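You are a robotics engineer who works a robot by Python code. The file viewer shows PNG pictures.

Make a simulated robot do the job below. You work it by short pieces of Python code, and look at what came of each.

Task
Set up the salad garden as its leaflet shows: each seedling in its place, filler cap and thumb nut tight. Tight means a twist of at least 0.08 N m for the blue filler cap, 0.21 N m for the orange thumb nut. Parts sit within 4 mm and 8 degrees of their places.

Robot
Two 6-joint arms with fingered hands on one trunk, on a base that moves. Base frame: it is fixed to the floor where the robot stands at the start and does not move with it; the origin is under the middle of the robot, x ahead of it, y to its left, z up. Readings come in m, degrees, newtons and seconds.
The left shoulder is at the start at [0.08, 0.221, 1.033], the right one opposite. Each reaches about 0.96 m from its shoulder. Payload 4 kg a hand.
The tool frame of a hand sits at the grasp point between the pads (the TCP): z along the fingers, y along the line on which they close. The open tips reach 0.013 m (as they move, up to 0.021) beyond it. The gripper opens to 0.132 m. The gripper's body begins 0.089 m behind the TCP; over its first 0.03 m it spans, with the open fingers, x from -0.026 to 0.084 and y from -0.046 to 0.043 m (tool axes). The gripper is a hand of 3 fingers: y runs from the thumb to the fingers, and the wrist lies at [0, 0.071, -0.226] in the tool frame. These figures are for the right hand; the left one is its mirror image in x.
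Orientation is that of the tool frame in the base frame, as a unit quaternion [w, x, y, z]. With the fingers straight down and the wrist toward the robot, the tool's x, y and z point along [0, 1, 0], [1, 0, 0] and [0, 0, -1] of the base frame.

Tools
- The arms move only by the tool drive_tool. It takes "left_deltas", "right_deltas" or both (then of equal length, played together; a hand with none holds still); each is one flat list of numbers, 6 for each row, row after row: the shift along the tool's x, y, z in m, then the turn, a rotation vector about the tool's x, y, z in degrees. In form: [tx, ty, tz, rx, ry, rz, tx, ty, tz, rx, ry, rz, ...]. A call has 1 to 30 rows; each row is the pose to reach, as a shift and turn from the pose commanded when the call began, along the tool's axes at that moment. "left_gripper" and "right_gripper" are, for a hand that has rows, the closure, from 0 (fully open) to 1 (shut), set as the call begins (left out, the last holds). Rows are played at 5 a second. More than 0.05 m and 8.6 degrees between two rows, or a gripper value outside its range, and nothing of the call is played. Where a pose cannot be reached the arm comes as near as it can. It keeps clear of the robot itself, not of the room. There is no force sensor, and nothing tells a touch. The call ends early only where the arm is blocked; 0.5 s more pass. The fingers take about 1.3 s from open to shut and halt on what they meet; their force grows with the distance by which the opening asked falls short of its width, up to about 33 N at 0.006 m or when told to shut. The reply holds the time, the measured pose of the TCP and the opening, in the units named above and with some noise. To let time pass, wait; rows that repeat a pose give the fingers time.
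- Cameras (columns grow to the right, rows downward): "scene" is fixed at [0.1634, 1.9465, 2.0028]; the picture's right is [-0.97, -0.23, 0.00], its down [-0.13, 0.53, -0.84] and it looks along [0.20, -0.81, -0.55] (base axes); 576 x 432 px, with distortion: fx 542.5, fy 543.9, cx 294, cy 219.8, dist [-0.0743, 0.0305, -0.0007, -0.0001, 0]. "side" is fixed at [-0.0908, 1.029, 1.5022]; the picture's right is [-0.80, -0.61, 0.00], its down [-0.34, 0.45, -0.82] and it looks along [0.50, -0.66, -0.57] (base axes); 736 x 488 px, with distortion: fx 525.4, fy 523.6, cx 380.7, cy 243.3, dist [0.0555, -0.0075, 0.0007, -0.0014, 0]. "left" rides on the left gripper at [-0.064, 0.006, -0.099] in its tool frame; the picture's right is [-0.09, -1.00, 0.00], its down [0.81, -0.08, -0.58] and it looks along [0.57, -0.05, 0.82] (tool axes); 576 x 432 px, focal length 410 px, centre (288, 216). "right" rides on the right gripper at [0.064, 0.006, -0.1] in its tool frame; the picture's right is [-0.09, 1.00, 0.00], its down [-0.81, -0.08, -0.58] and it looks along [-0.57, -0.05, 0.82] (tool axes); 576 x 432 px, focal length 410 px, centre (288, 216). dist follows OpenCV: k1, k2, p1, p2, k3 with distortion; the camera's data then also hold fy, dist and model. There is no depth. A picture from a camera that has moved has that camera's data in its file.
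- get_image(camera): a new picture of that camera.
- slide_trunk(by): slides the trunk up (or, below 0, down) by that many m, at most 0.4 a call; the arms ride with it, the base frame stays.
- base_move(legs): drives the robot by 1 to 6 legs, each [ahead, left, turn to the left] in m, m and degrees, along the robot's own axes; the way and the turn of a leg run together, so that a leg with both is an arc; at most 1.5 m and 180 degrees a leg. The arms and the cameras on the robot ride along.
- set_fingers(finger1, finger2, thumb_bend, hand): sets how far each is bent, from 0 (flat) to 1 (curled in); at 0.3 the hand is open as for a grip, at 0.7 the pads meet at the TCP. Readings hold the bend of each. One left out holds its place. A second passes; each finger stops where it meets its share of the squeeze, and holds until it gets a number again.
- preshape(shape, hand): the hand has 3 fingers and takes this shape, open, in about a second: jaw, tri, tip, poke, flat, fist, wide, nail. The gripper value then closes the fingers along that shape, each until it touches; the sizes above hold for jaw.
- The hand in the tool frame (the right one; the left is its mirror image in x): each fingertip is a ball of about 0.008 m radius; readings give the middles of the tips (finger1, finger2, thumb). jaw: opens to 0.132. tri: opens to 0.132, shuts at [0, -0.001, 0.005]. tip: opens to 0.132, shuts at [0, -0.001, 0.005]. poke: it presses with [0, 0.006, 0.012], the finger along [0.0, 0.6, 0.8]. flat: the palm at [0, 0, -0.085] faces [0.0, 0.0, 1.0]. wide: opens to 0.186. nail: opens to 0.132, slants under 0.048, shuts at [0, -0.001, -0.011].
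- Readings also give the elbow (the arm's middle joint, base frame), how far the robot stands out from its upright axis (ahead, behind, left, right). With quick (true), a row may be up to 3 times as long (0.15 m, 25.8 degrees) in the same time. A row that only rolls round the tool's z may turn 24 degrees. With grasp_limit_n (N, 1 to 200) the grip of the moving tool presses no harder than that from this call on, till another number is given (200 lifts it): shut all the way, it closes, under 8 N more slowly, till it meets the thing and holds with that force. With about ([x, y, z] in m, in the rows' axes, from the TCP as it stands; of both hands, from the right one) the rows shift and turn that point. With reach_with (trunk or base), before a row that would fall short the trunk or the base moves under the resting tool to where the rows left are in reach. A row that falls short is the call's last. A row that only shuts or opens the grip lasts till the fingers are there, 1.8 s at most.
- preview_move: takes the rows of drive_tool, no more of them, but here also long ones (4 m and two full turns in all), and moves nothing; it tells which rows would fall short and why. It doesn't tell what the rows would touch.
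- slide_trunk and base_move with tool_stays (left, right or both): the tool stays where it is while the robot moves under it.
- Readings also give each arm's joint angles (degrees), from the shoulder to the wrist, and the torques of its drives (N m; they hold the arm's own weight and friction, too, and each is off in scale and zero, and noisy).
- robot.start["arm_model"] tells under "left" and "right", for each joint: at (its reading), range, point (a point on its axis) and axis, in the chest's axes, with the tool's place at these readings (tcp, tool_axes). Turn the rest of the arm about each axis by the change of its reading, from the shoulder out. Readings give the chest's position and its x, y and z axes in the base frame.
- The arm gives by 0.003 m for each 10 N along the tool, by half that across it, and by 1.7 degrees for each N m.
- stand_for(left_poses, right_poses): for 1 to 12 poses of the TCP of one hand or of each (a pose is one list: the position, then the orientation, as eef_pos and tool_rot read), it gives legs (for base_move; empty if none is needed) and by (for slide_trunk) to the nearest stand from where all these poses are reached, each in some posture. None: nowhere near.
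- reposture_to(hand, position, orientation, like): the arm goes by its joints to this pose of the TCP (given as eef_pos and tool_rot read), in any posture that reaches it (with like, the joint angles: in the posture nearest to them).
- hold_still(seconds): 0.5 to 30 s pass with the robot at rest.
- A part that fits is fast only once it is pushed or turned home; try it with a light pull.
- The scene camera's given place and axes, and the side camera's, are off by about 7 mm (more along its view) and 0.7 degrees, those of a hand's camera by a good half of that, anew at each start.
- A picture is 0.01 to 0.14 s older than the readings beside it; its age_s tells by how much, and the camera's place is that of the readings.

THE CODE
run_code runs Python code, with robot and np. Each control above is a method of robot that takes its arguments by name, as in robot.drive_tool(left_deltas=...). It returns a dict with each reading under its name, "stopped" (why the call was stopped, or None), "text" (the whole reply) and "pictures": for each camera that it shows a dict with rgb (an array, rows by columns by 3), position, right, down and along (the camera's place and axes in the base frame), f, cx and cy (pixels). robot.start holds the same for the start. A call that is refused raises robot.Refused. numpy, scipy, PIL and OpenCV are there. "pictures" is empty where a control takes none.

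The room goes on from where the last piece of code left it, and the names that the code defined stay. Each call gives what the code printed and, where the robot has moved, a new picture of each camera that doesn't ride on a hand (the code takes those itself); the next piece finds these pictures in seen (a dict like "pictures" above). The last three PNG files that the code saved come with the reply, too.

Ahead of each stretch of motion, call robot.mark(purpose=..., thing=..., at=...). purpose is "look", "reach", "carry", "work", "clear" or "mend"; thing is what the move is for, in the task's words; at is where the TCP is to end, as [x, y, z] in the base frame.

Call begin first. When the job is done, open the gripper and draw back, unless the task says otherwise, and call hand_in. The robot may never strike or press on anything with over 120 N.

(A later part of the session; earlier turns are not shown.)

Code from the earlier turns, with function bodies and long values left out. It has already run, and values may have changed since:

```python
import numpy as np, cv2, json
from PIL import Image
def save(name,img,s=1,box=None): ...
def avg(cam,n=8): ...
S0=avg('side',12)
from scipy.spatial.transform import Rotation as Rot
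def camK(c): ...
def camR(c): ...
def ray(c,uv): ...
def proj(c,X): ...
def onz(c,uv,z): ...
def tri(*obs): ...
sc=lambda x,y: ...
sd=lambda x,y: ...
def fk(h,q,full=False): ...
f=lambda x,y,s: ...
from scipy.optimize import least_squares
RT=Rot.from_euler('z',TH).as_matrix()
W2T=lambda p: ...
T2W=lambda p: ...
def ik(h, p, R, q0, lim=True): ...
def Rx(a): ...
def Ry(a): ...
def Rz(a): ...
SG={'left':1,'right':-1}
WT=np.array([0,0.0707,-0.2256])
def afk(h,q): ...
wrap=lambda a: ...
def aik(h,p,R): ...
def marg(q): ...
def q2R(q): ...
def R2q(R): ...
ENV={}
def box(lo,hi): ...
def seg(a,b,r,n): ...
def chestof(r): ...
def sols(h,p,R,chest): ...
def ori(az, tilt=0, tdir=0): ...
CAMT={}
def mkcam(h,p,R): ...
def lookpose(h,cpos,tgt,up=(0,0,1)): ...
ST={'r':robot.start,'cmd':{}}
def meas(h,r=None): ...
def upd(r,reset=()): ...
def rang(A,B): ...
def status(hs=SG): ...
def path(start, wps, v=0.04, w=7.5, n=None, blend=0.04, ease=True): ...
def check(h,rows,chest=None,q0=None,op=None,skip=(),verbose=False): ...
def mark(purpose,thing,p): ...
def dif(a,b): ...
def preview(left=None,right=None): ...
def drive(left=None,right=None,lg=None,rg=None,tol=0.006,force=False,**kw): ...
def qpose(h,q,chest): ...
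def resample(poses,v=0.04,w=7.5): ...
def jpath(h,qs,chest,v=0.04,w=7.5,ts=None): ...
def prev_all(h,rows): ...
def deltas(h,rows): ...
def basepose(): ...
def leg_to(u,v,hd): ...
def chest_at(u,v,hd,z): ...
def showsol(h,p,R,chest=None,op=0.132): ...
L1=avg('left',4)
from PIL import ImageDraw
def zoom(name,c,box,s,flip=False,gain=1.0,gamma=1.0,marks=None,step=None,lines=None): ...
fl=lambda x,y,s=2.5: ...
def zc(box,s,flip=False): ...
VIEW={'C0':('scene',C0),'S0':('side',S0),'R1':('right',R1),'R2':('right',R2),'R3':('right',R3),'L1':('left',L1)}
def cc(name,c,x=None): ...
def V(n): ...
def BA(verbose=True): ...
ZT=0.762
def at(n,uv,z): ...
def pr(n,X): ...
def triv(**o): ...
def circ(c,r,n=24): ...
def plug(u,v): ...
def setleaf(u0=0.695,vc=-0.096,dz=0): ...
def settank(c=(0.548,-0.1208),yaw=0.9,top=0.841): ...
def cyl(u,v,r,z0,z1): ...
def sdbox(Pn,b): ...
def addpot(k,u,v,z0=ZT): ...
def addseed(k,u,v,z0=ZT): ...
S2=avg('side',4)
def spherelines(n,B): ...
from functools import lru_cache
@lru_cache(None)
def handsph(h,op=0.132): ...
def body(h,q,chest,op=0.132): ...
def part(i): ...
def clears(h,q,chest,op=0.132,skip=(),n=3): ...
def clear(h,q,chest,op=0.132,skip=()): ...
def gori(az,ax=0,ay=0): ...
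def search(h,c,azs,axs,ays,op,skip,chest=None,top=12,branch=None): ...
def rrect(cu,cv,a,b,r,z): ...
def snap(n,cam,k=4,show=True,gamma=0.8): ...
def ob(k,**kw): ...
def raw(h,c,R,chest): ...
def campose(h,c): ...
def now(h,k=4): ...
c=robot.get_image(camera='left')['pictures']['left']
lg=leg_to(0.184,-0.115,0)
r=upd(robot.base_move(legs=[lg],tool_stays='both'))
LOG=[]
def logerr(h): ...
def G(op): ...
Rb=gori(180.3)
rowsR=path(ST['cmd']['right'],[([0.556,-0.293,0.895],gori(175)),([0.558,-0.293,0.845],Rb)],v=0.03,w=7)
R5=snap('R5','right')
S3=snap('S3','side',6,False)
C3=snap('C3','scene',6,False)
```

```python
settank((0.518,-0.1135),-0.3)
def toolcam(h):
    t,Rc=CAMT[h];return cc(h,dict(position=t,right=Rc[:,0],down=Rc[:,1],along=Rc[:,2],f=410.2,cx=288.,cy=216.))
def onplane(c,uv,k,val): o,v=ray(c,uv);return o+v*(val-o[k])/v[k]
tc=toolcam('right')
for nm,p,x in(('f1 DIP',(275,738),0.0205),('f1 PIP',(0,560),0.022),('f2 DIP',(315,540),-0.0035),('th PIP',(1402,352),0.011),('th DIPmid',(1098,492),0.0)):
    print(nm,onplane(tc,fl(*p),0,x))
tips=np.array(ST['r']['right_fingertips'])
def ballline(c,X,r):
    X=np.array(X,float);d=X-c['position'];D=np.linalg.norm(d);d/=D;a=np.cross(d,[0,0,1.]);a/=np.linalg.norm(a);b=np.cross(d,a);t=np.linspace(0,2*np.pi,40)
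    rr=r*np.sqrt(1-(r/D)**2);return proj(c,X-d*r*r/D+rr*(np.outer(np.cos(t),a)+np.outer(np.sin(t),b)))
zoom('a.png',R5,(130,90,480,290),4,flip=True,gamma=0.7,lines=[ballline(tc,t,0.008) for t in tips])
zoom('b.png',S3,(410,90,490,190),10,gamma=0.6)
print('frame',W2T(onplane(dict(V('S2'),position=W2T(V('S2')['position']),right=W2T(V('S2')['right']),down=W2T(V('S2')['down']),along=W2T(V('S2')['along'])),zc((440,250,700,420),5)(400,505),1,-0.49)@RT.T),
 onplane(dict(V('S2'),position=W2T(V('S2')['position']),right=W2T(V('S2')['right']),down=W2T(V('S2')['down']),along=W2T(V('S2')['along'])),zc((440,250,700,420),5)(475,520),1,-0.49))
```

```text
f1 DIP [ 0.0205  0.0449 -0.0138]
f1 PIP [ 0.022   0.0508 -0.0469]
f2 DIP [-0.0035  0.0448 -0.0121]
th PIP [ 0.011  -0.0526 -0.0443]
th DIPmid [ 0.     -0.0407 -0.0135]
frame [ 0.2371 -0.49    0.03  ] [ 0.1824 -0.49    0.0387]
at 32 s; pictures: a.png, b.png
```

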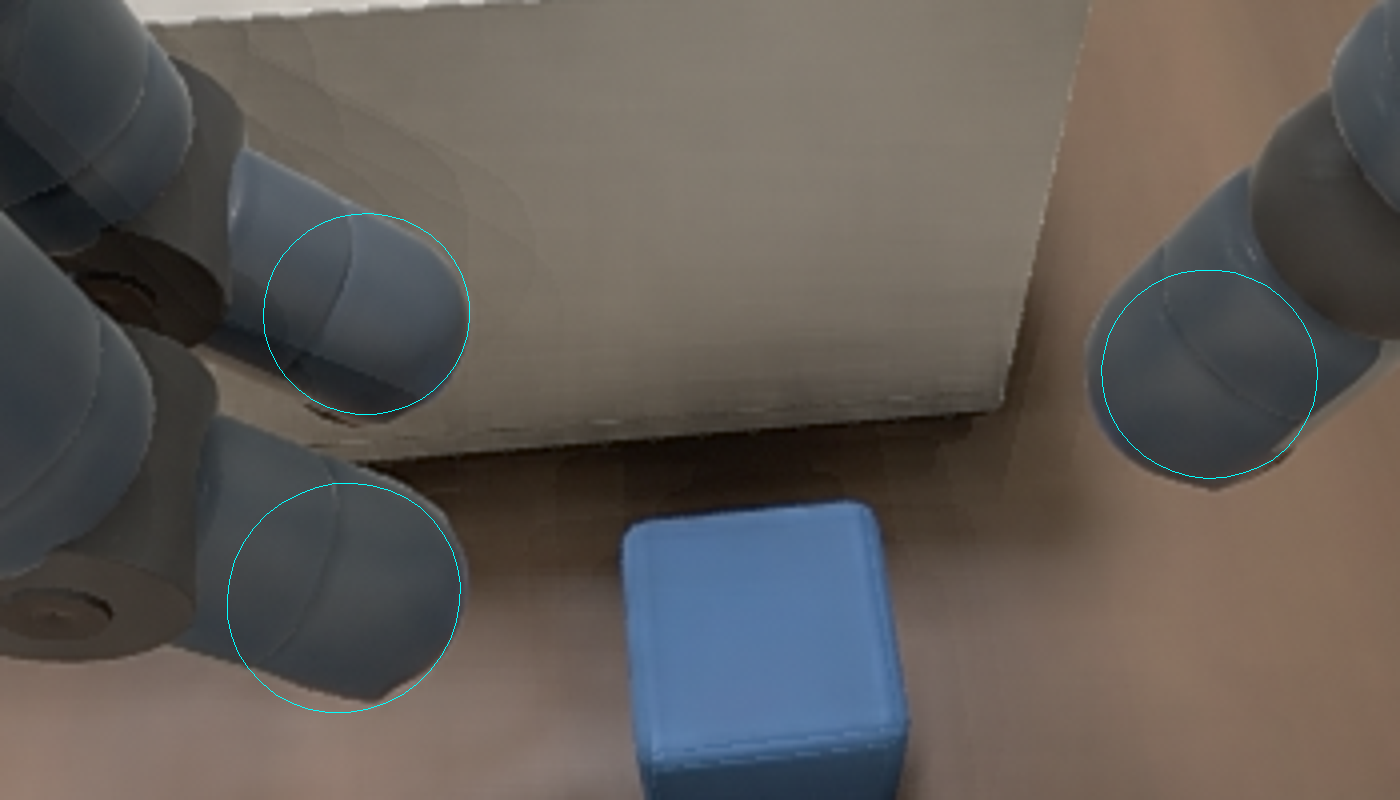

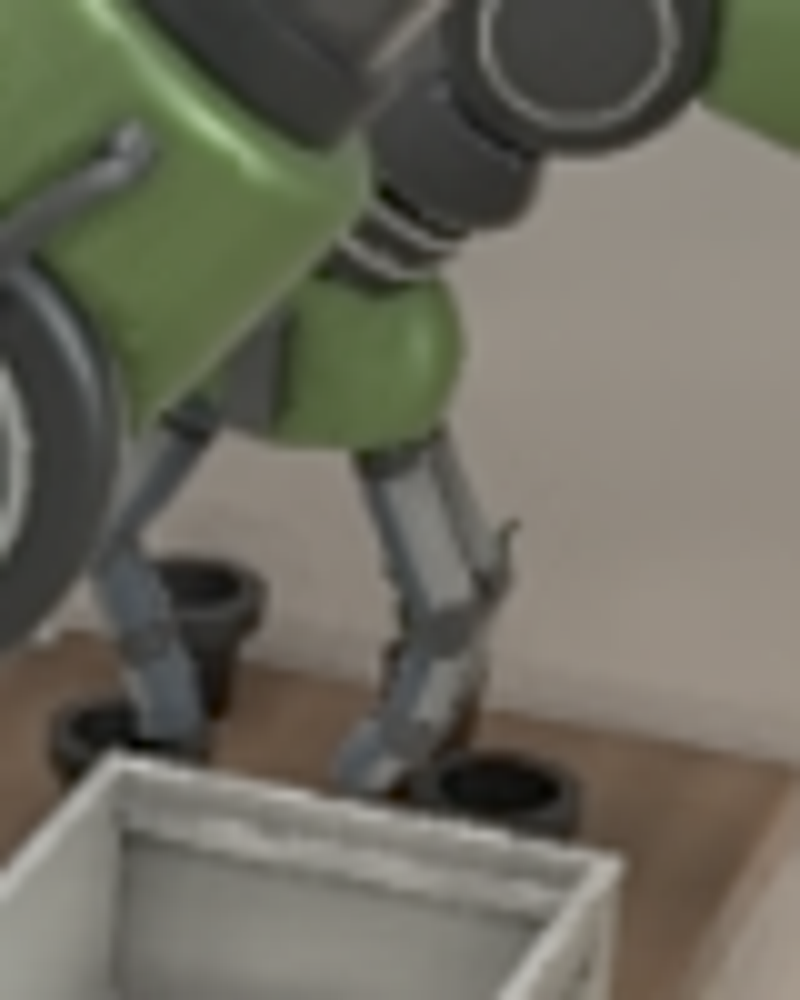

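```python
from scipy.ndimage import map_coordinates,gaussian_filter
@lru_cache(None)
def handsph(h,op=0.132):
    s=-SG[h];L=[]
    tf,tt=(op/2+0.008,op/2+0.009) if not isinstance(op,tuple) else op
    L.append(seg(WT,[0,0.02,-0.165],0.038,4));L.append(np.array([[x,y,z,0.03] for x in(-0.003,0.003) for y in(-0.016,0.016) for z in(-0.112,-0.13)]))
    L.append(np.array([[s*0.068,0.006,-0.106,0.018],[s*0.045,0.006,-0.118,0.012]]))
    for x,sy,t in((0.012,1,tf),(-0.012,1,tf),(0,-1,tt)):
        T=[-0.01,0.008,0.032,0.074]
        pip=[x,sy*np.interp(t,T,[0.034,0.043,0.0515,0.061]),np.interp(t,T,[-0.039,-0.042,-0.046,-0.053])]
        dip=[x,sy*np.interp(t,T,[0.012,0.027,0.0448,0.070]),np.interp(t,T,[-0.003,-0.008,-0.013,-0.018])]
        L.append(seg([x,sy*0.029,-0.095],pip,0.0112,5));L.append(seg(pip,dip,0.0095,4)[1:]);L.append(seg(dip,[x,sy*t,0.0047],0.0082,4)[1:])
    return np.vstack(L)
def body(h,q,chest,op=0.132):
    a=afk(h,q);cp,CR=chest
    L=[seg(a['S'],a['E'],0.06,6),seg(a['E']-0.012*a['a4'],a['E']+0.012*a['a4'],0.058,2),seg(a['E'],a['F'],0.048,3),seg(a['F'],a['W'],0.04,9),seg(a['W']-0.016*a['a6'],a['W']+0.016*a['a6'],0.039,2)]
    H=handsph(h,op if isinstance(op,tuple) else round(op,3));H=np.c_[H[:,:3]@a['R'].T+a['p'],H[:,3]]
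    B=np.vstack(L+[H]);B[:,:3]=B[:,:3]@CR.T+cp;return B
def TV(n):
    c=V(n);d=dict(c)
    for k in('position','right','down','along'): d[k]=W2T(c[k])
    return d
def edgefit(cams,model,x0,sig=None,rng=(5,3,2,1.5),show=None,minG=4,gam=0.7,zs=None):
    # cams: list of camera dicts (with rgb); model(x,i)-> list of polylines (n,3), densely sampled
    x=np.array(x0,float);x0=x.copy();ims=[gaussian_filter(255*(np.asarray(c['rgb'],float)/255)**gam,(0.6,0.6,0)) for c in cams]
    def pp(x,i):
        Ls=model(x,i);q=np.atleast_2d(proj(cams[i],np.vstack(Ls)));return np.split(q,np.cumsum([len(l) for l in Ls])[:-1])
    for r in rng:
        data=[]
        for i,im in enumerate(ims):
            Q=pp(x,i);N=[]
            for q in Q: t=np.gradient(q,axis=0);t/=np.linalg.norm(t,axis=1)[:,None]+1e-12;N.append(np.c_[-t[:,1],t[:,0]])
            q=np.vstack(Q);N=np.vstack(N);s=np.arange(-r-0.5,r+0.51,0.25);Pn=q[:,None]+s[None,:,None]*N[:,None]
            I=np.stack([map_coordinates(im[...,k],[Pn[...,1],Pn[...,0]],order=1,mode='nearest') for k in range(3)],-1)
            g=np.linalg.norm(I[:,4:]-I[:,:-4],axis=-1);sc_=s[2:-2];j=(g*np.exp(-0.25*(sc_/r)**2)).argmax(1);ar=np.arange(len(j))
            jj=np.clip(j,1,g.shape[1]-2);a,b,c=g[ar,jj-1],g[ar,jj],g[ar,jj+1];off=sc_[jj]+0.25*np.clip(0.5*(a-c)/(a-2*b+c-1e-9),-1,1)
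            ok=(b>minG)&(j>0)&(j<g.shape[1]-1)&(q[:,0]>2)&(q[:,0]<im.shape[1]-3)&(q[:,1]>2)&(q[:,1]<im.shape[0]-3)
            data.append((q+off[:,None]*N,N,ok))
        def res(x):
            o=[np.sum((np.vstack(pp(x,i))-E)*N,1)[ok]/0.4 for i,(E,N,ok) in enumerate(data)]
            if sig is not None:o.append((x-x0)/np.array(sig))
            return np.concatenate(o)
        s=least_squares(res,x,loss='cauchy',x_scale='jac',max_nfev=20);x=s.x
    n=sum(d[2].sum() for d in data);e=np.abs(s.fun[:n])*0.4
    print('fit n',n,'/',sum(len(d[2]) for d in data),'med px',np.median(e).round(2),'p85',np.percentile(e,85).round(2),'x',x)
    if show:
        tiles=[]
        for i,c in enumerate(cams):
            Q=pp(x,i);q=np.vstack(Q);lo=np.maximum(q.min(0)-15,0).astype(int);hi=np.minimum(q.max(0)+15,c['rgb'].shape[1::-1]).astype(int)
            s_=zs or min(10,(1300/len(cams) if len(cams)>1 else 900)/(hi[0]-lo[0]),800/(hi[1]-lo[1]))
            zoom('/tmp/_t.png',c,(*lo,*hi),s_,flip=c['rgb'].shape[0]==432 and 'dist' not in c,gamma=0.65,lines=Q);tiles.append(Image.open('/tmp/_t.png').copy())
        im=Image.new('RGB',(sum(t.width for t in tiles),max(t.height for t in tiles)));X=0
        for t in tiles: im.paste(t,(X,0));X+=t.width
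        im.save(show)
    return x
def ln(a,b,n=14,m=0.12): a=np.array(a,float);b=np.array(b,float);return a+np.linspace(m,1-m,n)[:,None]*(b-a)
def boxsil(cam,c,half,R,bev=0.0,n=14,inner=False):
    # silhouette edges of a (rounded) box as seen from cam
    o=R.T@(cam['position']-c);half=np.array(half,float);L=[]
    for k in range(3):
        i,j=[a for a in range(3) if a!=k]
        for si in(1,-1):
            for sj in(1,-1):
                vi=si*o[i]>half[i];vj=sj*o[j]>half[j]
                if vi!=vj or (inner and vi and vj):
                    e=np.zeros(3);e[i]=si*(half[i]-bev);e[j]=sj*(half[j]-bev)
                    d=np.array([o[i]-e[i],o[j]-e[j]]);nn=np.array([-d[1],d[0]])/np.linalg.norm(d)
                    if vi and vj: nn=np.array([si,sj])/2**.5
                    elif nn@[si,sj]<0: nn=-nn
                    e[i]+=bev*nn[0];e[j]+=bev*nn[1];a=e.copy();b=e.copy();a[k]=-half[k]+bev;b[k]=half[k]-bev
                    L.append(ln(a,b,n)@R.T+c)
    return L
cams=[TV('R4'),TV('R5')]
xb=edgefit(cams,lambda x,i:boxsil(cams[i],np.array([x[0]+i*x[6],x[1]+i*x[7],ZT+x[5]/2]),[x[3]/2,x[4]/2,x[5]/2],Rz(x[2]),0.002),[0.558,-0.2905,0,0.027,0.027,0.024,0,0],sig=[1,1,10,1,1,1,0.001,0.001],show='a.png')
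```

```text
Traceback (most recent call last):
  File "code40", line 75, in <module>
    xb=edgefit(cams,lambda x,i:boxsil(cams[i],np.array([x[0]+i*x[6],x[1]+i*x[7],ZT+x[5]/2]),[x[3]/2,x[4]/2,x[5]/2],Rz(x[2]),0.002),[0.558,-0.2905,0,0.027,0.027,0.024,0,0],sig=[1,1,10,1,1,1,0.001,0.001],show='a.png')
  File "code40", line 44, in edgefit
    s=least_squares(res,x,loss='cauchy',x_scale='jac',max_nfev=20);x=s.x
  File "code40", line 41, in res
    o=[np.sum((np.vstack(pp(x,i))-E)*N,1)[ok]/0.4 for i,(E,N,ok) in enumerate(data)]
               ~~~~~~~~~~~~~~~~~~^~
ValueError: operands could not be broadcast together with shapes (56,2) (84,2)
at 32 s; pictures: none, as the robot has not moved
```

```python
_VIS={}
def boxsil(cam,c,half,R,bev=0.0,n=14,inner=False,key=None):
    o=R.T@(cam['position']-c);half=np.array(half,float);L=[]
    o0,h0=_VIS.setdefault(key,(o,half)) if key else (o,half)
    for k in range(3):
        i,j=[a for a in range(3) if a!=k]
        for si in(1,-1):
            for sj in(1,-1):
                vi=si*o0[i]>h0[i];vj=sj*o0[j]>h0[j]
                if vi!=vj or (inner and vi and vj):
                    e=np.zeros(3);e[i]=si*(half[i]-bev);e[j]=sj*(half[j]-bev)
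                    d=np.array([o[i]-e[i],o[j]-e[j]]);nn=np.array([-d[1],d[0]])/np.linalg.norm(d)
                    if vi and vj: nn=np.array([si,sj])/2**.5
                    elif nn@[si,sj]<0: nn=-nn
                    e[i]+=bev*nn[0];e[j]+=bev*nn[1];a=e.copy();b=e.copy();a[k]=-half[k]+bev;b[k]=half[k]-bev
                    L.append(ln(a,b,n)@R.T+c)
    return L
xb=edgefit(cams,lambda x,i:boxsil(cams[i],np.array([x[0]+i*x[6],x[1]+i*x[7],ZT+x[5]/2]),[x[3]/2,x[4]/2,x[5]/2],Rz(x[2]),0.002,key=('b',i)),[0.558,-0.2905,0,0.027,0.027,0.024,0,0],sig=[1,1,10,1,1,1,0.001,0.001],show='a.png')
```

```text
fit n 167 / 168 med px 0.16 p85 0.3 x [ 0.5573 -0.2908  0.7179  0.0273  0.0273  0.027   0.0001 -0.0008]
at 32 s; pictures: _t.png, a.png
```

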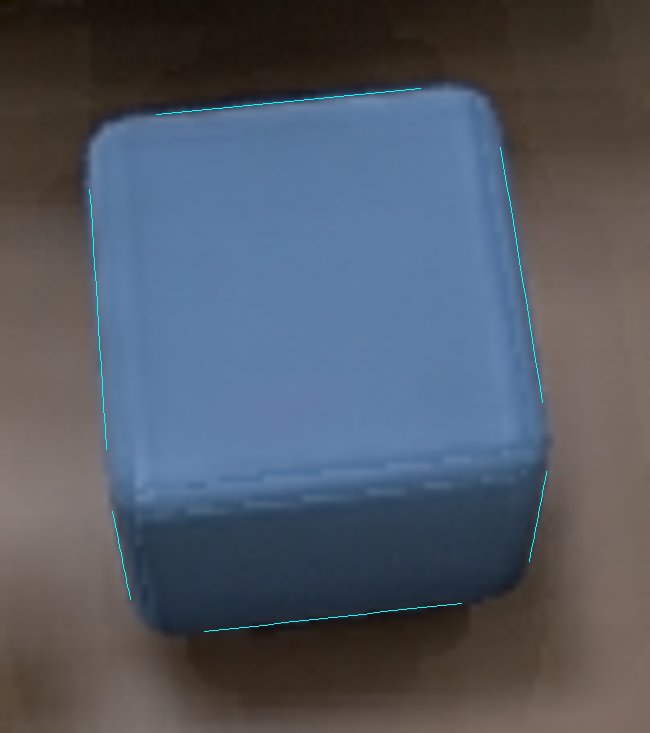

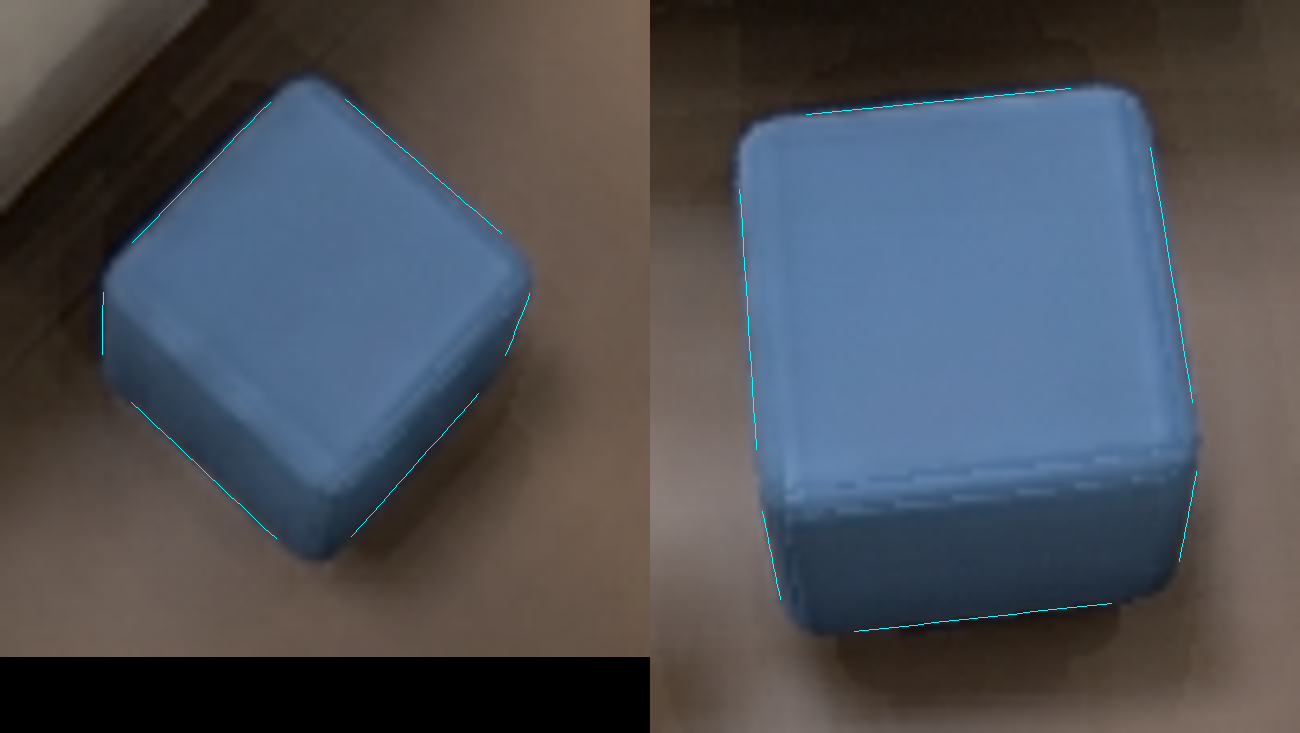

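```python
import inspect
_zoom=zoom
def zoom(name,c,box,s,flip=False,gain=1.0,gamma=1.0,marks=None,step=None,lines=None):
    img=255*(np.clip(np.asarray(c['rgb'],float)*gain,0,255)/255)**gamma
    x0,y0,x1,y1=[int(b) for b in box];im=Image.fromarray(img.astype(np.uint8)).crop((x0,y0,x1,y1));im=im.resize((int((x1-x0)*s),int((y1-y0)*s)),Image.BICUBIC)
    sx,sy=im.width/(x1-x0),im.height/(y1-y0)
    if flip: im=im.rotate(180)
    def tr(x,y):
        X,Y=(x+0.5-x0)*sx-0.5,(y+0.5-y0)*sy-0.5
        return (im.width-1-X,im.height-1-Y) if flip else (X,Y)
    d=ImageDraw.Draw(im)
    for m in (marks if marks is not None else []):
        X,Y=tr(*m[:2]);d.line([X-5,Y,X+5,Y],fill=(255,0,255));d.line([X,Y-5,X,Y+5],fill=(255,0,255))
    for L in (lines or []): d.line([tr(*m) for m in L],fill=(0,255,255))
    im.save(name.replace('_t.png','_t.bmp'));return im
_open=Image.open
class _I:
    def __getattr__(s,k):
        import PIL.Image as PI
        return (lambda n:PI.open(n.replace('_t.png','_t.bmp'))) if k=='open' else getattr(PI,k)
Image=_I()
def sync(h):
    # take the camera-derived position as the commanded one (for camera-relative moves)
    ST['cmd'][h]=(now(h,1)[0],ST['cmd'][h][1])
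sync('right')
ENV['rwall']=box([0.17,-0.7,0],[1.2,-0.49,3]);ENV['door']=box([-1,-0.7,0],[0.17,-0.507,3])
Rb=gori(180.7);pb=np.array([0.5574,-0.2916,0.786])
rows=path(ST['cmd']['right'],[(pb+[0,0,0.03],Rb),(pb,Rb)],v=0.016,blend=0.01);check('right',rows,op=0.05,skip=('block',))
print(clears('right',sols('right',pb,Rb,chestof(ST['r']))[0],chestof(ST['r']),0.05,n=5))
for az in(179.7,89.7):
    Rc=gori(az);rr=path((pb,Rb),[([0.5574,-0.2916,0.88],Rb),([0.5175,-0.153,0.88],Rc),([0.5175,-0.153,0.791],Rc)]);check('right',rr,op=0.03,skip=('block',))
```

```text
right rows 5 clear (0.016, 'tankR', 'finger', 3) joint margin 5.2 max step 2.6 end q [ -12.  -23.    0.  109.  -10.  -46. -165.]
[(0.011, 'block', 'finger'), (0.016, 'potF', 'finger'), (0.016, 'tankR', 'finger'), (0.022, 'potE', 'finger'), (0.028, 'tankB', 'finger')]
right rows 10 clear (0.011, 'tankB', 'finger', 9) joint margin 5.6 max step 9.3 end q [ -46.  -18.    0.  106.  -32.  -62. -125.]
right rows 18 clear (0.017, 'tankR', 'finger', 0) joint margin -11.7 max step 12.0 end q [ -46.   -3.    0.   93.  -30. -117.  -51.]
at 32 s; pictures: none, as the robot has not moved
```

```python
def rep(h,n=1): return [ST['cmd'][h]]*n
def grip(h,g,n=None,rows=1):
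    kw={} if n is None else dict(grasp_limit_n=n)
    r=drive(**{h:rep(h,rows),h[0]+'g':g},**kw);print('opening',r[h+'_opening'],'tips',r[h+'_fingertips']);return r
Rc=gori(179.7)
rr=path((pb,Rb),[([0.5574,-0.2916,0.885],Rb),([0.5175,-0.153,0.885],Rc),([0.5175,-0.153,0.83],Rc)],v=0.035,blend=0.025)
ch=chestof(ST['r'])
print([ [c for c in clears('right',sols('right',*x,ch)[0],ch,0.03,n=30) if c[1] in('rwall','door')][0][0] for x in rr]);print([x[0].round(3).tolist() for x in rr])
drive(right=rows,rg=G(0.047));logerr('right')
grip('right',1.0,12)
```

```text
[0.059, 0.059, 0.058, 0.049, 0.035, 0.025, 0.023, 0.025, 0.024, 0.024]
[[0.557, -0.292, 0.803], [0.557, -0.292, 0.836], [0.557, -0.29, 0.868], [0.552, -0.274, 0.884], [0.544, -0.243, 0.885], [0.534, -0.212, 0.885], [0.525, -0.18, 0.885], [0.519, -0.157, 0.875], [0.518, -0.153, 0.847], [0.518, -0.153, 0.83]]
EXTRA {"right joints allow a turn about the tool's z of": [110.0, 0.0]}
right err read [0.2 1.  0.6] cam [0.2 0.3 1.1] fk [-0.3  1.4  2.9]
EXTRA {"right joints allow a turn about the tool's z of": [110.0, 0.0]}
opening 0.0248 tips [[0.0114, 0.0209, 0.0051], [-0.0121, 0.0209, 0.0059], [-0.0001, -0.0188, 0.0035]]
at 35 s; pictures: scene, side
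```

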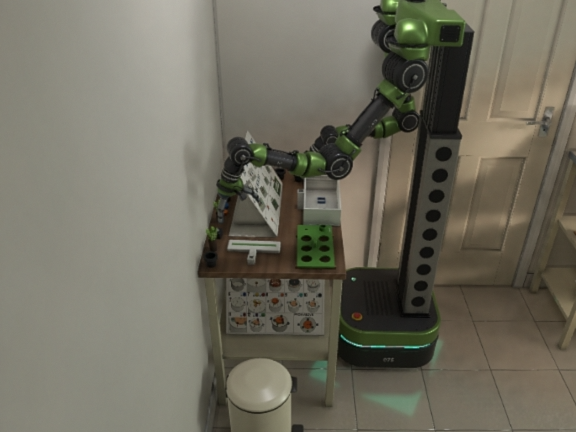

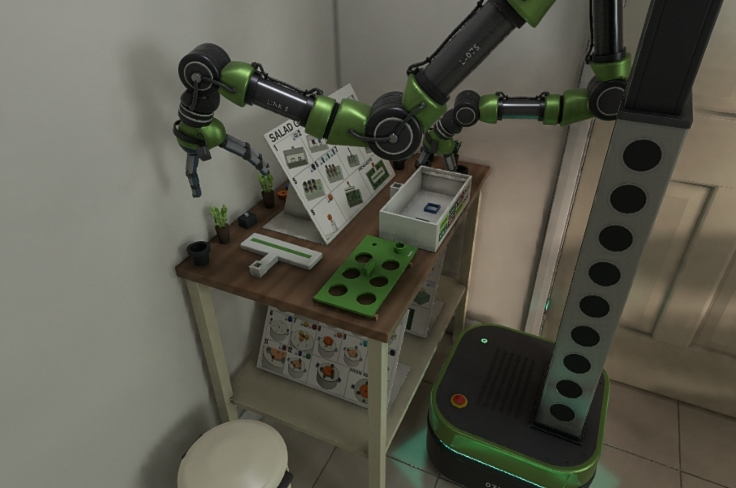

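```python
R6=snap('R6','right')
def toolview(n):
    h=VIEW[n][0];d=toolcam(h);d['rgb']=VIEW[n][1]['rgb'];return d
def Rv(w): return Rot.from_rotvec(np.radians(w)).as_matrix()
```

```text
at 35 s; pictures: R6.png
```

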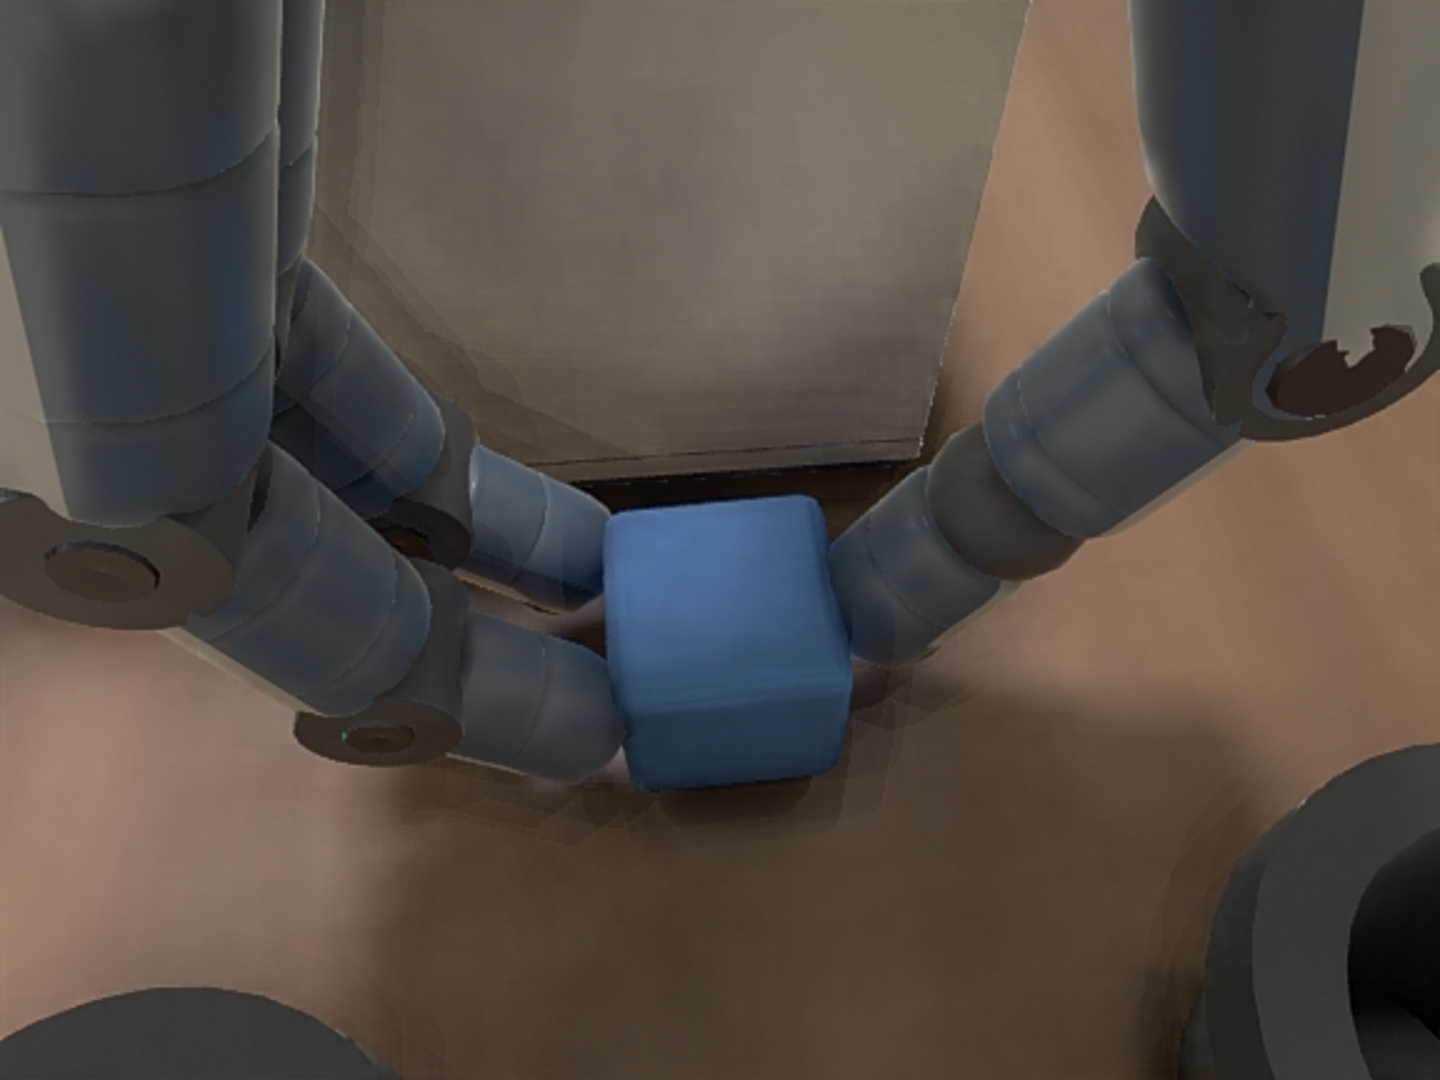

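```python
_drive=drive
def drive(*a,**k):
    import io,contextlib
    buf=io.StringIO()
    try:
        with contextlib.redirect_stdout(buf): return _drive(*a,**k)
    finally:
        t='\n'.join(l for l in buf.getvalue().splitlines() if not(l.startswith('EXTRA') and 'joints allow' in l and l.count(':')<=2))
        if t:print(t)
rr=path(ST['cmd']['right'],[([0.5574,-0.2916,0.888],Rb),([0.5175,-0.153,0.888],Rc),([0.5175,-0.153,0.84],Rc)],v=0.033,blend=0.025)
mark('carry','blue block',[0.5175,-0.153,0.791])
drive(right=rr);logerr('right');print(ST['r']['right_opening'])
R7=snap('R7','right')
```

```text
right err read [-0.7  1.2  1.3] cam [0.6 0.9 1.4] fk [-1.7  1.7  2.9]
0.0246
at 37 s; pictures: scene, side, R7.png
```

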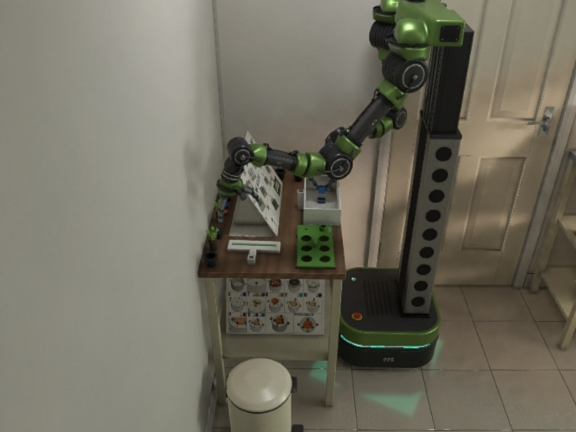

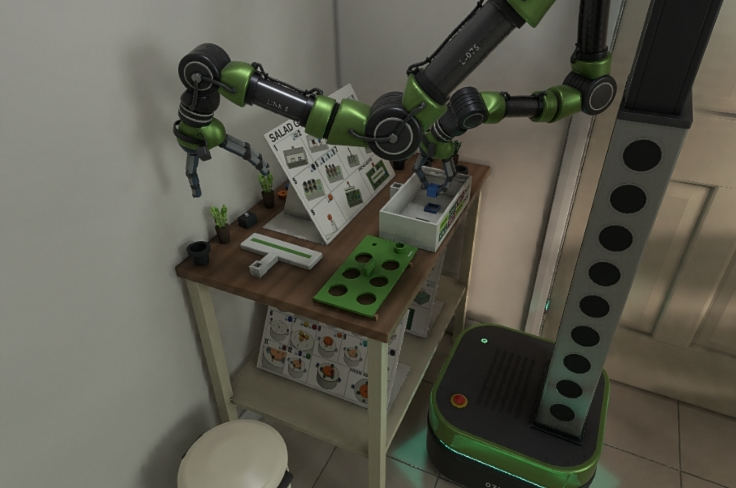

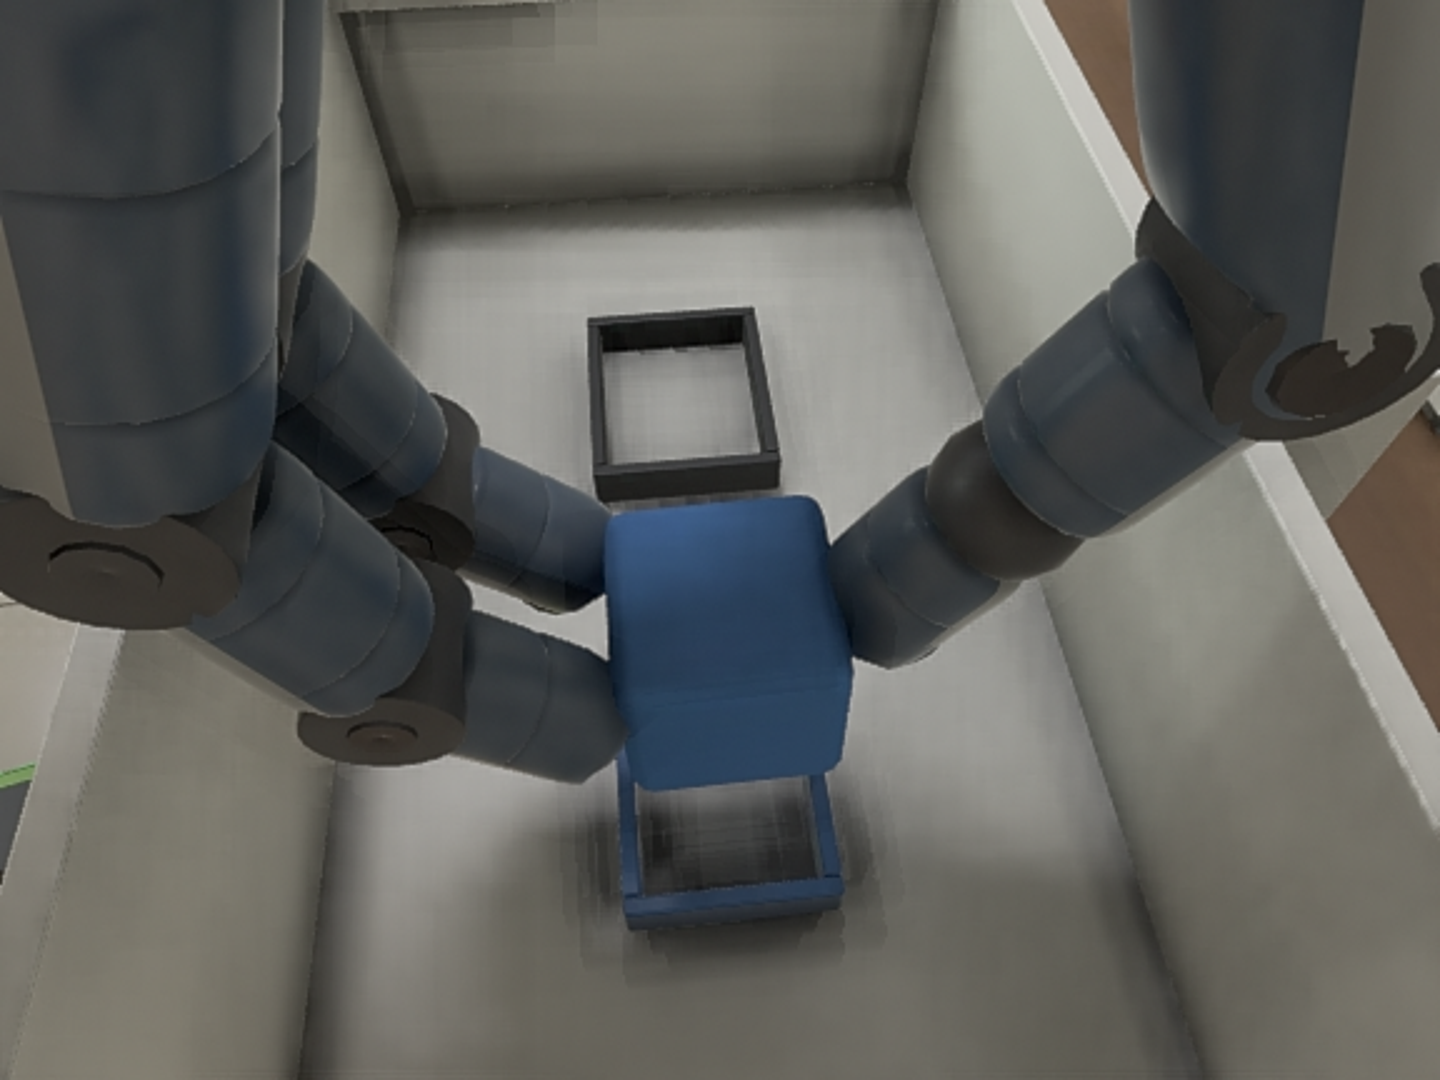

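```python
def cradle(cam,c,ho,t,z0,z1,R,key,part=None):
    cc_=np.array([c[0],c[1],(z0+z1)/2]);L=boxsil(cam,cc_,[ho[0],ho[1],(z1-z0)/2],R,0,key=key)
    o=_VIS[key][0];hi=np.array(ho)-t
    for k in(0,1):
        for s in(1,-1):
            a=np.zeros(3);a[k]=s*hi[k];a[2]=(z1-z0)/2 if s*o[k]>hi[k] else -(z1-z0)/2;b=a.copy();a[1-k]=-hi[1-k]*0.6;b[1-k]=hi[1-k]*0.6
            L.append(ln(a,b,10,0)@R.T+cc_)
    return L
def masked(L,cam,fn,key):
    # drop samples for which fn(pixel) is true (decided once)
    ms=_VIS.setdefault(key,[~fn(np.atleast_2d(proj(cam,l))) for l in L])
    return [l[m] for l,m in zip(L,ms) if m.sum()>=3]
def inpoly(poly,cv=fl):
    pp=np.array([cv(*p) for p in poly],np.float32)
    return lambda q:np.array([cv2.pointPolygonTest(pp,(float(a),float(b)),False)>0 for a,b in q])
cams=[TV('R4'),TV('R5'),TV('R7')];_VIS.clear()
MK=[inpoly([(0,0),(1,0),(1,1)]),inpoly([(0,322),(900,300),(900,600),(0,600)]),inpoly([(560,488),(870,470),(870,795),(590,805)])]
def tankm(x,i):
    u,v,yaw=x[3*i:3*i+3];R=Rz(yaw);d=x[9:];c=np.array([u,v,0])
    L=cradle(cams[i],c,[d[0],d[0]],d[1],d[2],d[3],R,('cb',i))+cradle(cams[i],c+R@[d[4],d[5],0],[d[6],d[7]],d[1],d[2],d[3],R,('ck',i))
    return masked(L,cams[i],MK[i],('m',i))
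xt=edgefit(cams,tankm,[0.548,-0.1615,1,0.5175,-0.153,-0.3,0.5175,-0.153,-0.3, 0.0178,0.003,0.767,0.7775,0,0.095,0.0197,0.0238],show='a.png',rng=(3,2,1.5,1.2))
tv=toolview('R7')
mk=lambda q:inpoly([(540,520),(640,520),(650,745),(560,745)])(q)|inpoly([(810,540),(900,540),(900,665),(830,665)])(q)
xh=edgefit([tv],lambda x,i:masked(boxsil(tv,x[:3],[0.01365]*3,Rv(x[3:6]),0.002,key='hb'),tv,mk,'hbm'),[0,0.001,0.0115,0,0,0],sig=[1,1,0.001,1,1,3],show='b.png')
```

```text
fit n 623 / 633 med px 0.15 p85 0.36 x [ 0.5479 -0.1607  0.9984  0.5175 -0.1535 -0.255   0.5175 -0.1533 -0.4404  0.0176  0.0027  0.7684  0.7775 -0.0002  0.0952  0.0196  0.0237]
fit n 50 / 50 med px 0.19 p85 0.44 x [-0.      0.0005  0.0114 -0.5695  9.4747 -0.9821]
at 37 s; pictures: a.png, b.png
```

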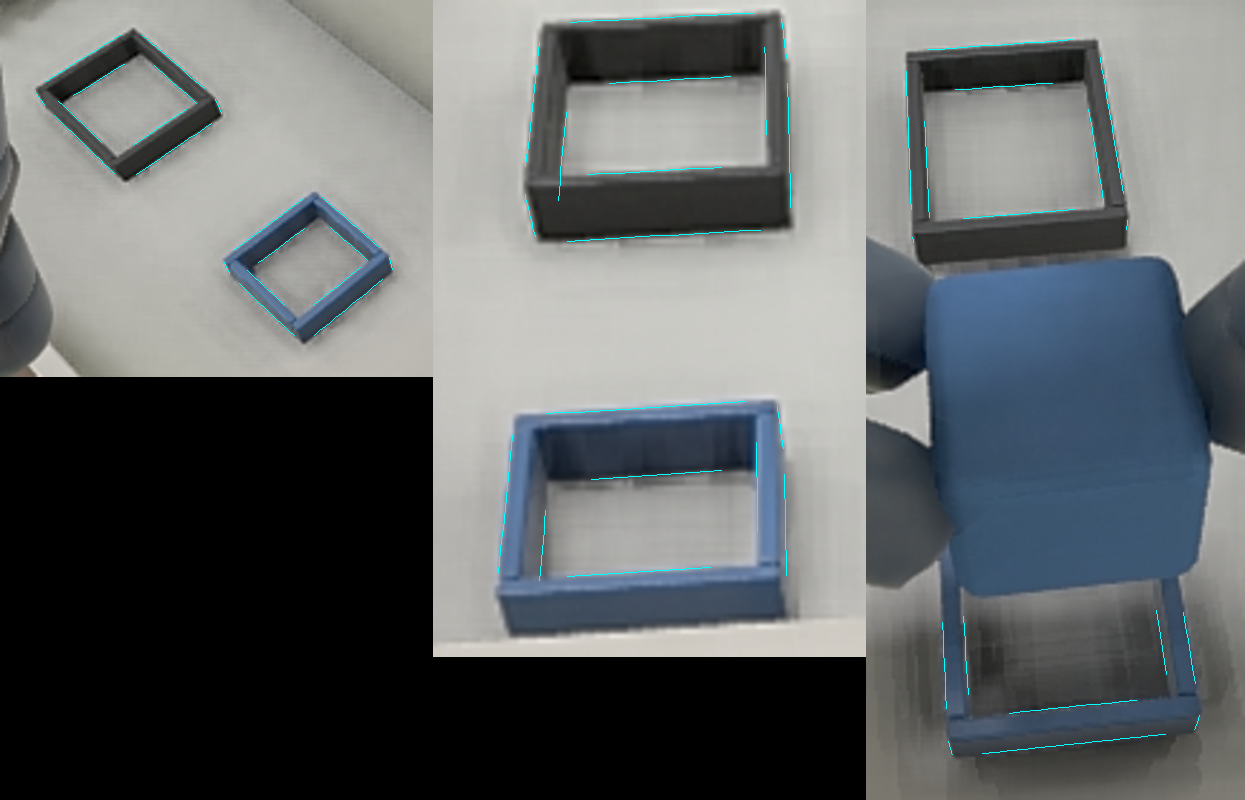

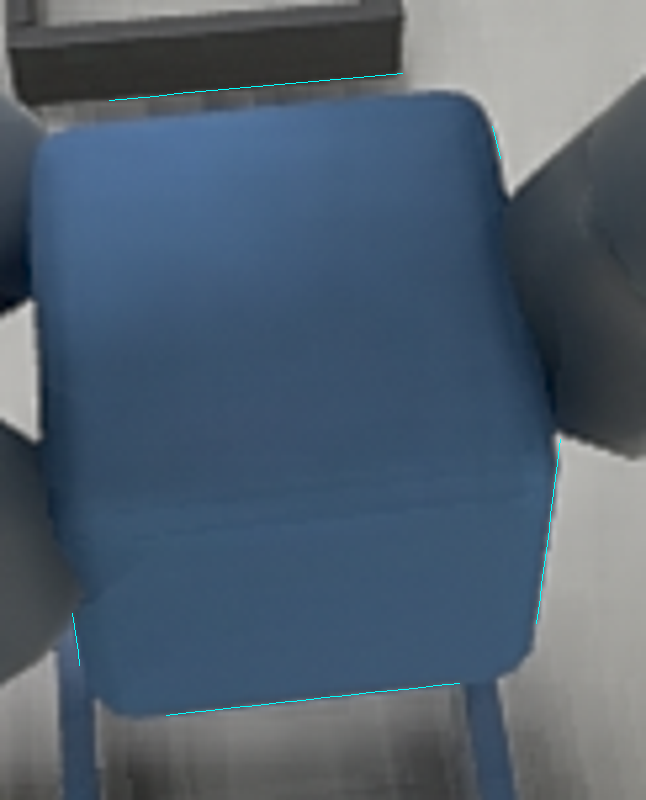

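```python
_VIS.clear();tvs=[toolview('R6'),toolview('R7')]
xh=edgefit(tvs,lambda x,i:masked(boxsil(tvs[i],x[:3],[0.01365]*3,Rv(x[3:6]),0.002,key=('hb',i)),tvs[i],mk,('hbm',i)),[0.0008,0.0005,0.0117,0,0,-1],sig=[1,1,0.001,1,1,3],rng=(2,1.5,1.2),show='b.png')
p,R=campose('right',R7);print('tcp',p,'block centre',p+R@xh[:3],'block rot',np.degrees(Rot.from_matrix(R@Rv(xh[3:6])@gori(179.65).T).as_rotvec()))
```

```text
fit n 98 / 98 med px 0.19 p85 0.41 x [ 0.0007  0.0005  0.0122  1.305  -0.2572  0.1203]
tcp [ 0.5181 -0.1521  0.8414] block centre [ 0.5176 -0.1528  0.8293] block rot [ 0.0487 -1.6437 -0.256 ]
at 37 s; pictures: b.png
```

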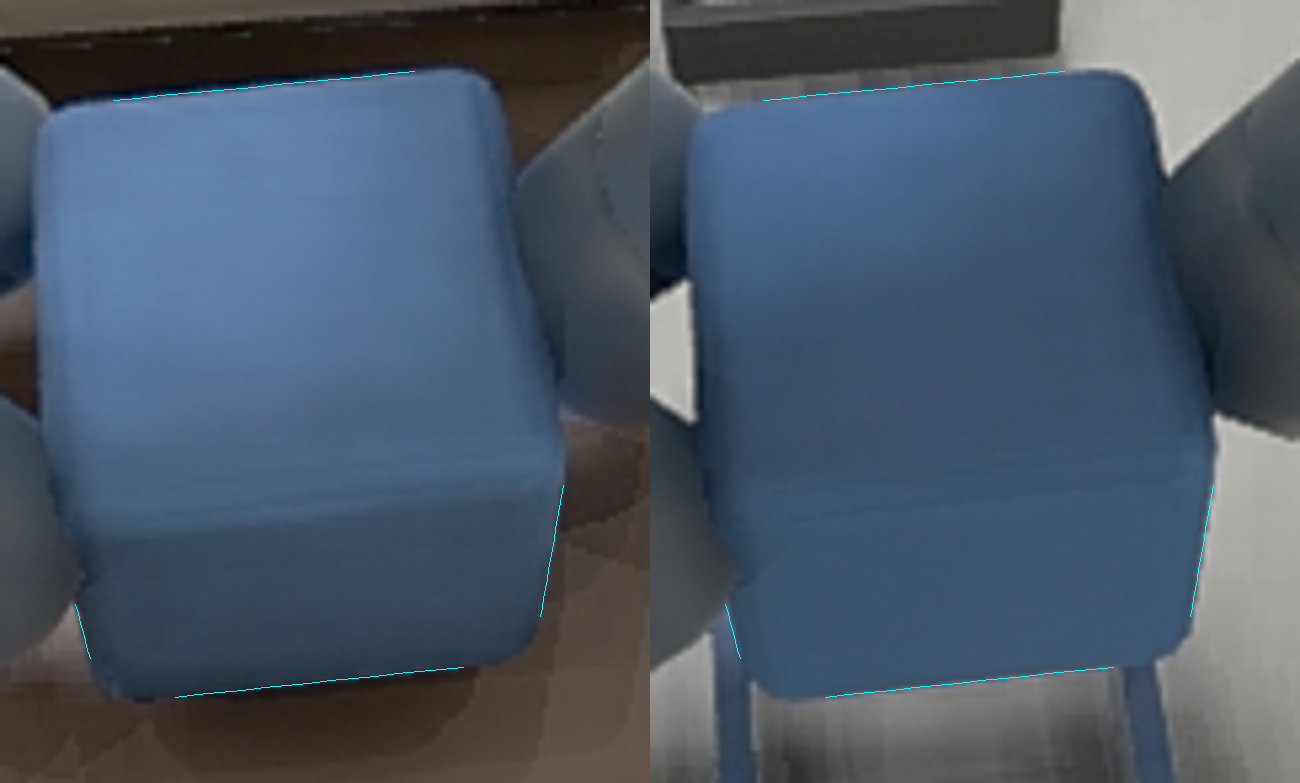

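```python
sync('right')
pt=np.array([0.5175,-0.1533,0.781])-Rc@xh[:3]+[0,0,0.0003]
rows=path(ST['cmd']['right'],[(pt+[0,0,0.016],Rc)],v=0.016)+path((pt+[0,0,0.016],Rc),[(pt,Rc)],v=0.006)
drive(right=rows);logerr('right')
R8=snap('R8','right',show=False);zoom('a.png',R8,(170,60,400,300),4,flip=True,gamma=0.7)
```

```text
right p [ 0.5186 -0.1518  0.7996] err mm [0.6 0.8 6.1] rot [-0.1 -0.6  0. ] open 0.0282 q [-46.5, -18.5, 0.0, 108.0, -32.2, -63.1, -125.2]
t 39.0 stopped None chest [ 0.1882 -0.1173  1.4343]
clock: 39.0
left_eef_pos: [0.738, 0.4449, 0.9926]
left_tool_rot: [0.174, 0.922, -0.346, 0.015]
left_opening: 0.1314
left_shape: jaw
left_bend: [0.3, 0.3, 0.3]
left_fingertips: [[-0.0114, 0.0738, 0.0051], [0.0118, 0.0749, 0.0051], [-0.0004, -0.0745, 0.004]]
left_joint angles: [20.8, 32.8, 0.0, 78.7, 1.4, -88.3, -161.2]
left_joint torques: [0.08, 19.46, -0.11, 8.3, 0.08, 0.14, 0.0]
left_elbow: [0.4319, 0.2866, 1.1393]
right_eef_pos: [0.5392, -0.035, 0.7996]
right_tool_rot: [-0.004, 0.779, -0.627, 0.004]
right_opening: 0.0282
right_shape: jaw
right_bend: [0.63, 0.63, 0.62]
right_fingertips: [[0.0
Traceback (most recent call last):
  File "code48", line 5, in <module>
    drive(right=rows);logerr('right')
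    ~~~~~^^^^^^^^^^^^
  File "code45", line 7, in drive
    with contextlib.redirect_stdout(buf): return _drive(*a,**k)
                                                 ~~~~~~^^^^^^^^
  File "code13", line 28, in drive
    raise RuntimeError('stopped or off: %s %.4f'%(r['stopped'],err))
RuntimeError: stopped or off: None 0.0062
at 39 s; pictures: scene, side
```

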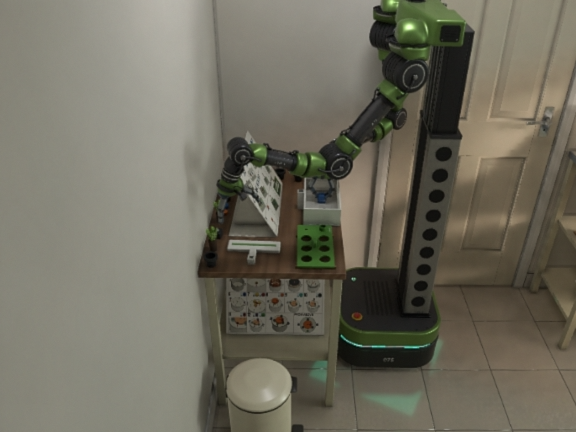

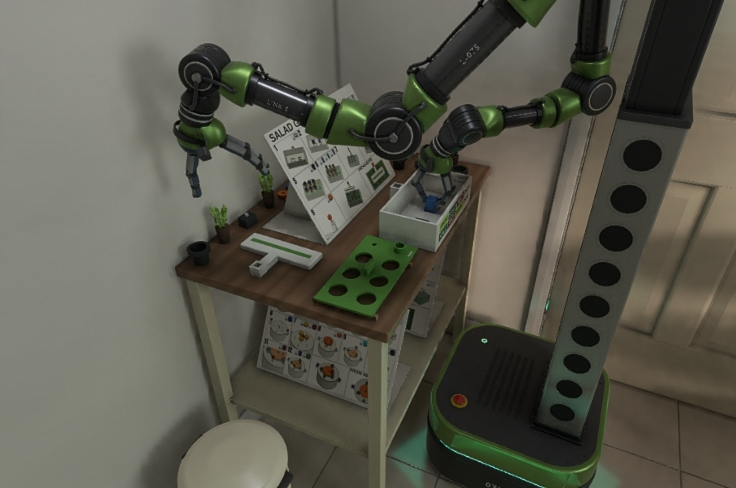

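```python
R8=snap('R8','right');print(now('right',1),ST['r']['right_fingertips'],ST['r']['right_joint torques'])
S4=snap('S4','side',6,False);zoom('a.png',S4,(400,170,470,235),12,gamma=0.6)
```

```text
(array([ 0.5186, -0.1507,  0.7993]), array([[-0.0069, -0.9999,  0.01  ],
       [-1.    ,  0.0069, -0.0002],
       [ 0.0001, -0.01  , -0.9999]])) [[0.012, 0.0202, 0.004], [-0.0127, 0.0199, 0.0036], [0.0001, -0.0202, 0.0032]] [-1.26, 0.44, 1.78, 1.91, 0.49, 0.2, 0.12]
at 39 s; pictures: R8.png, a.png
```

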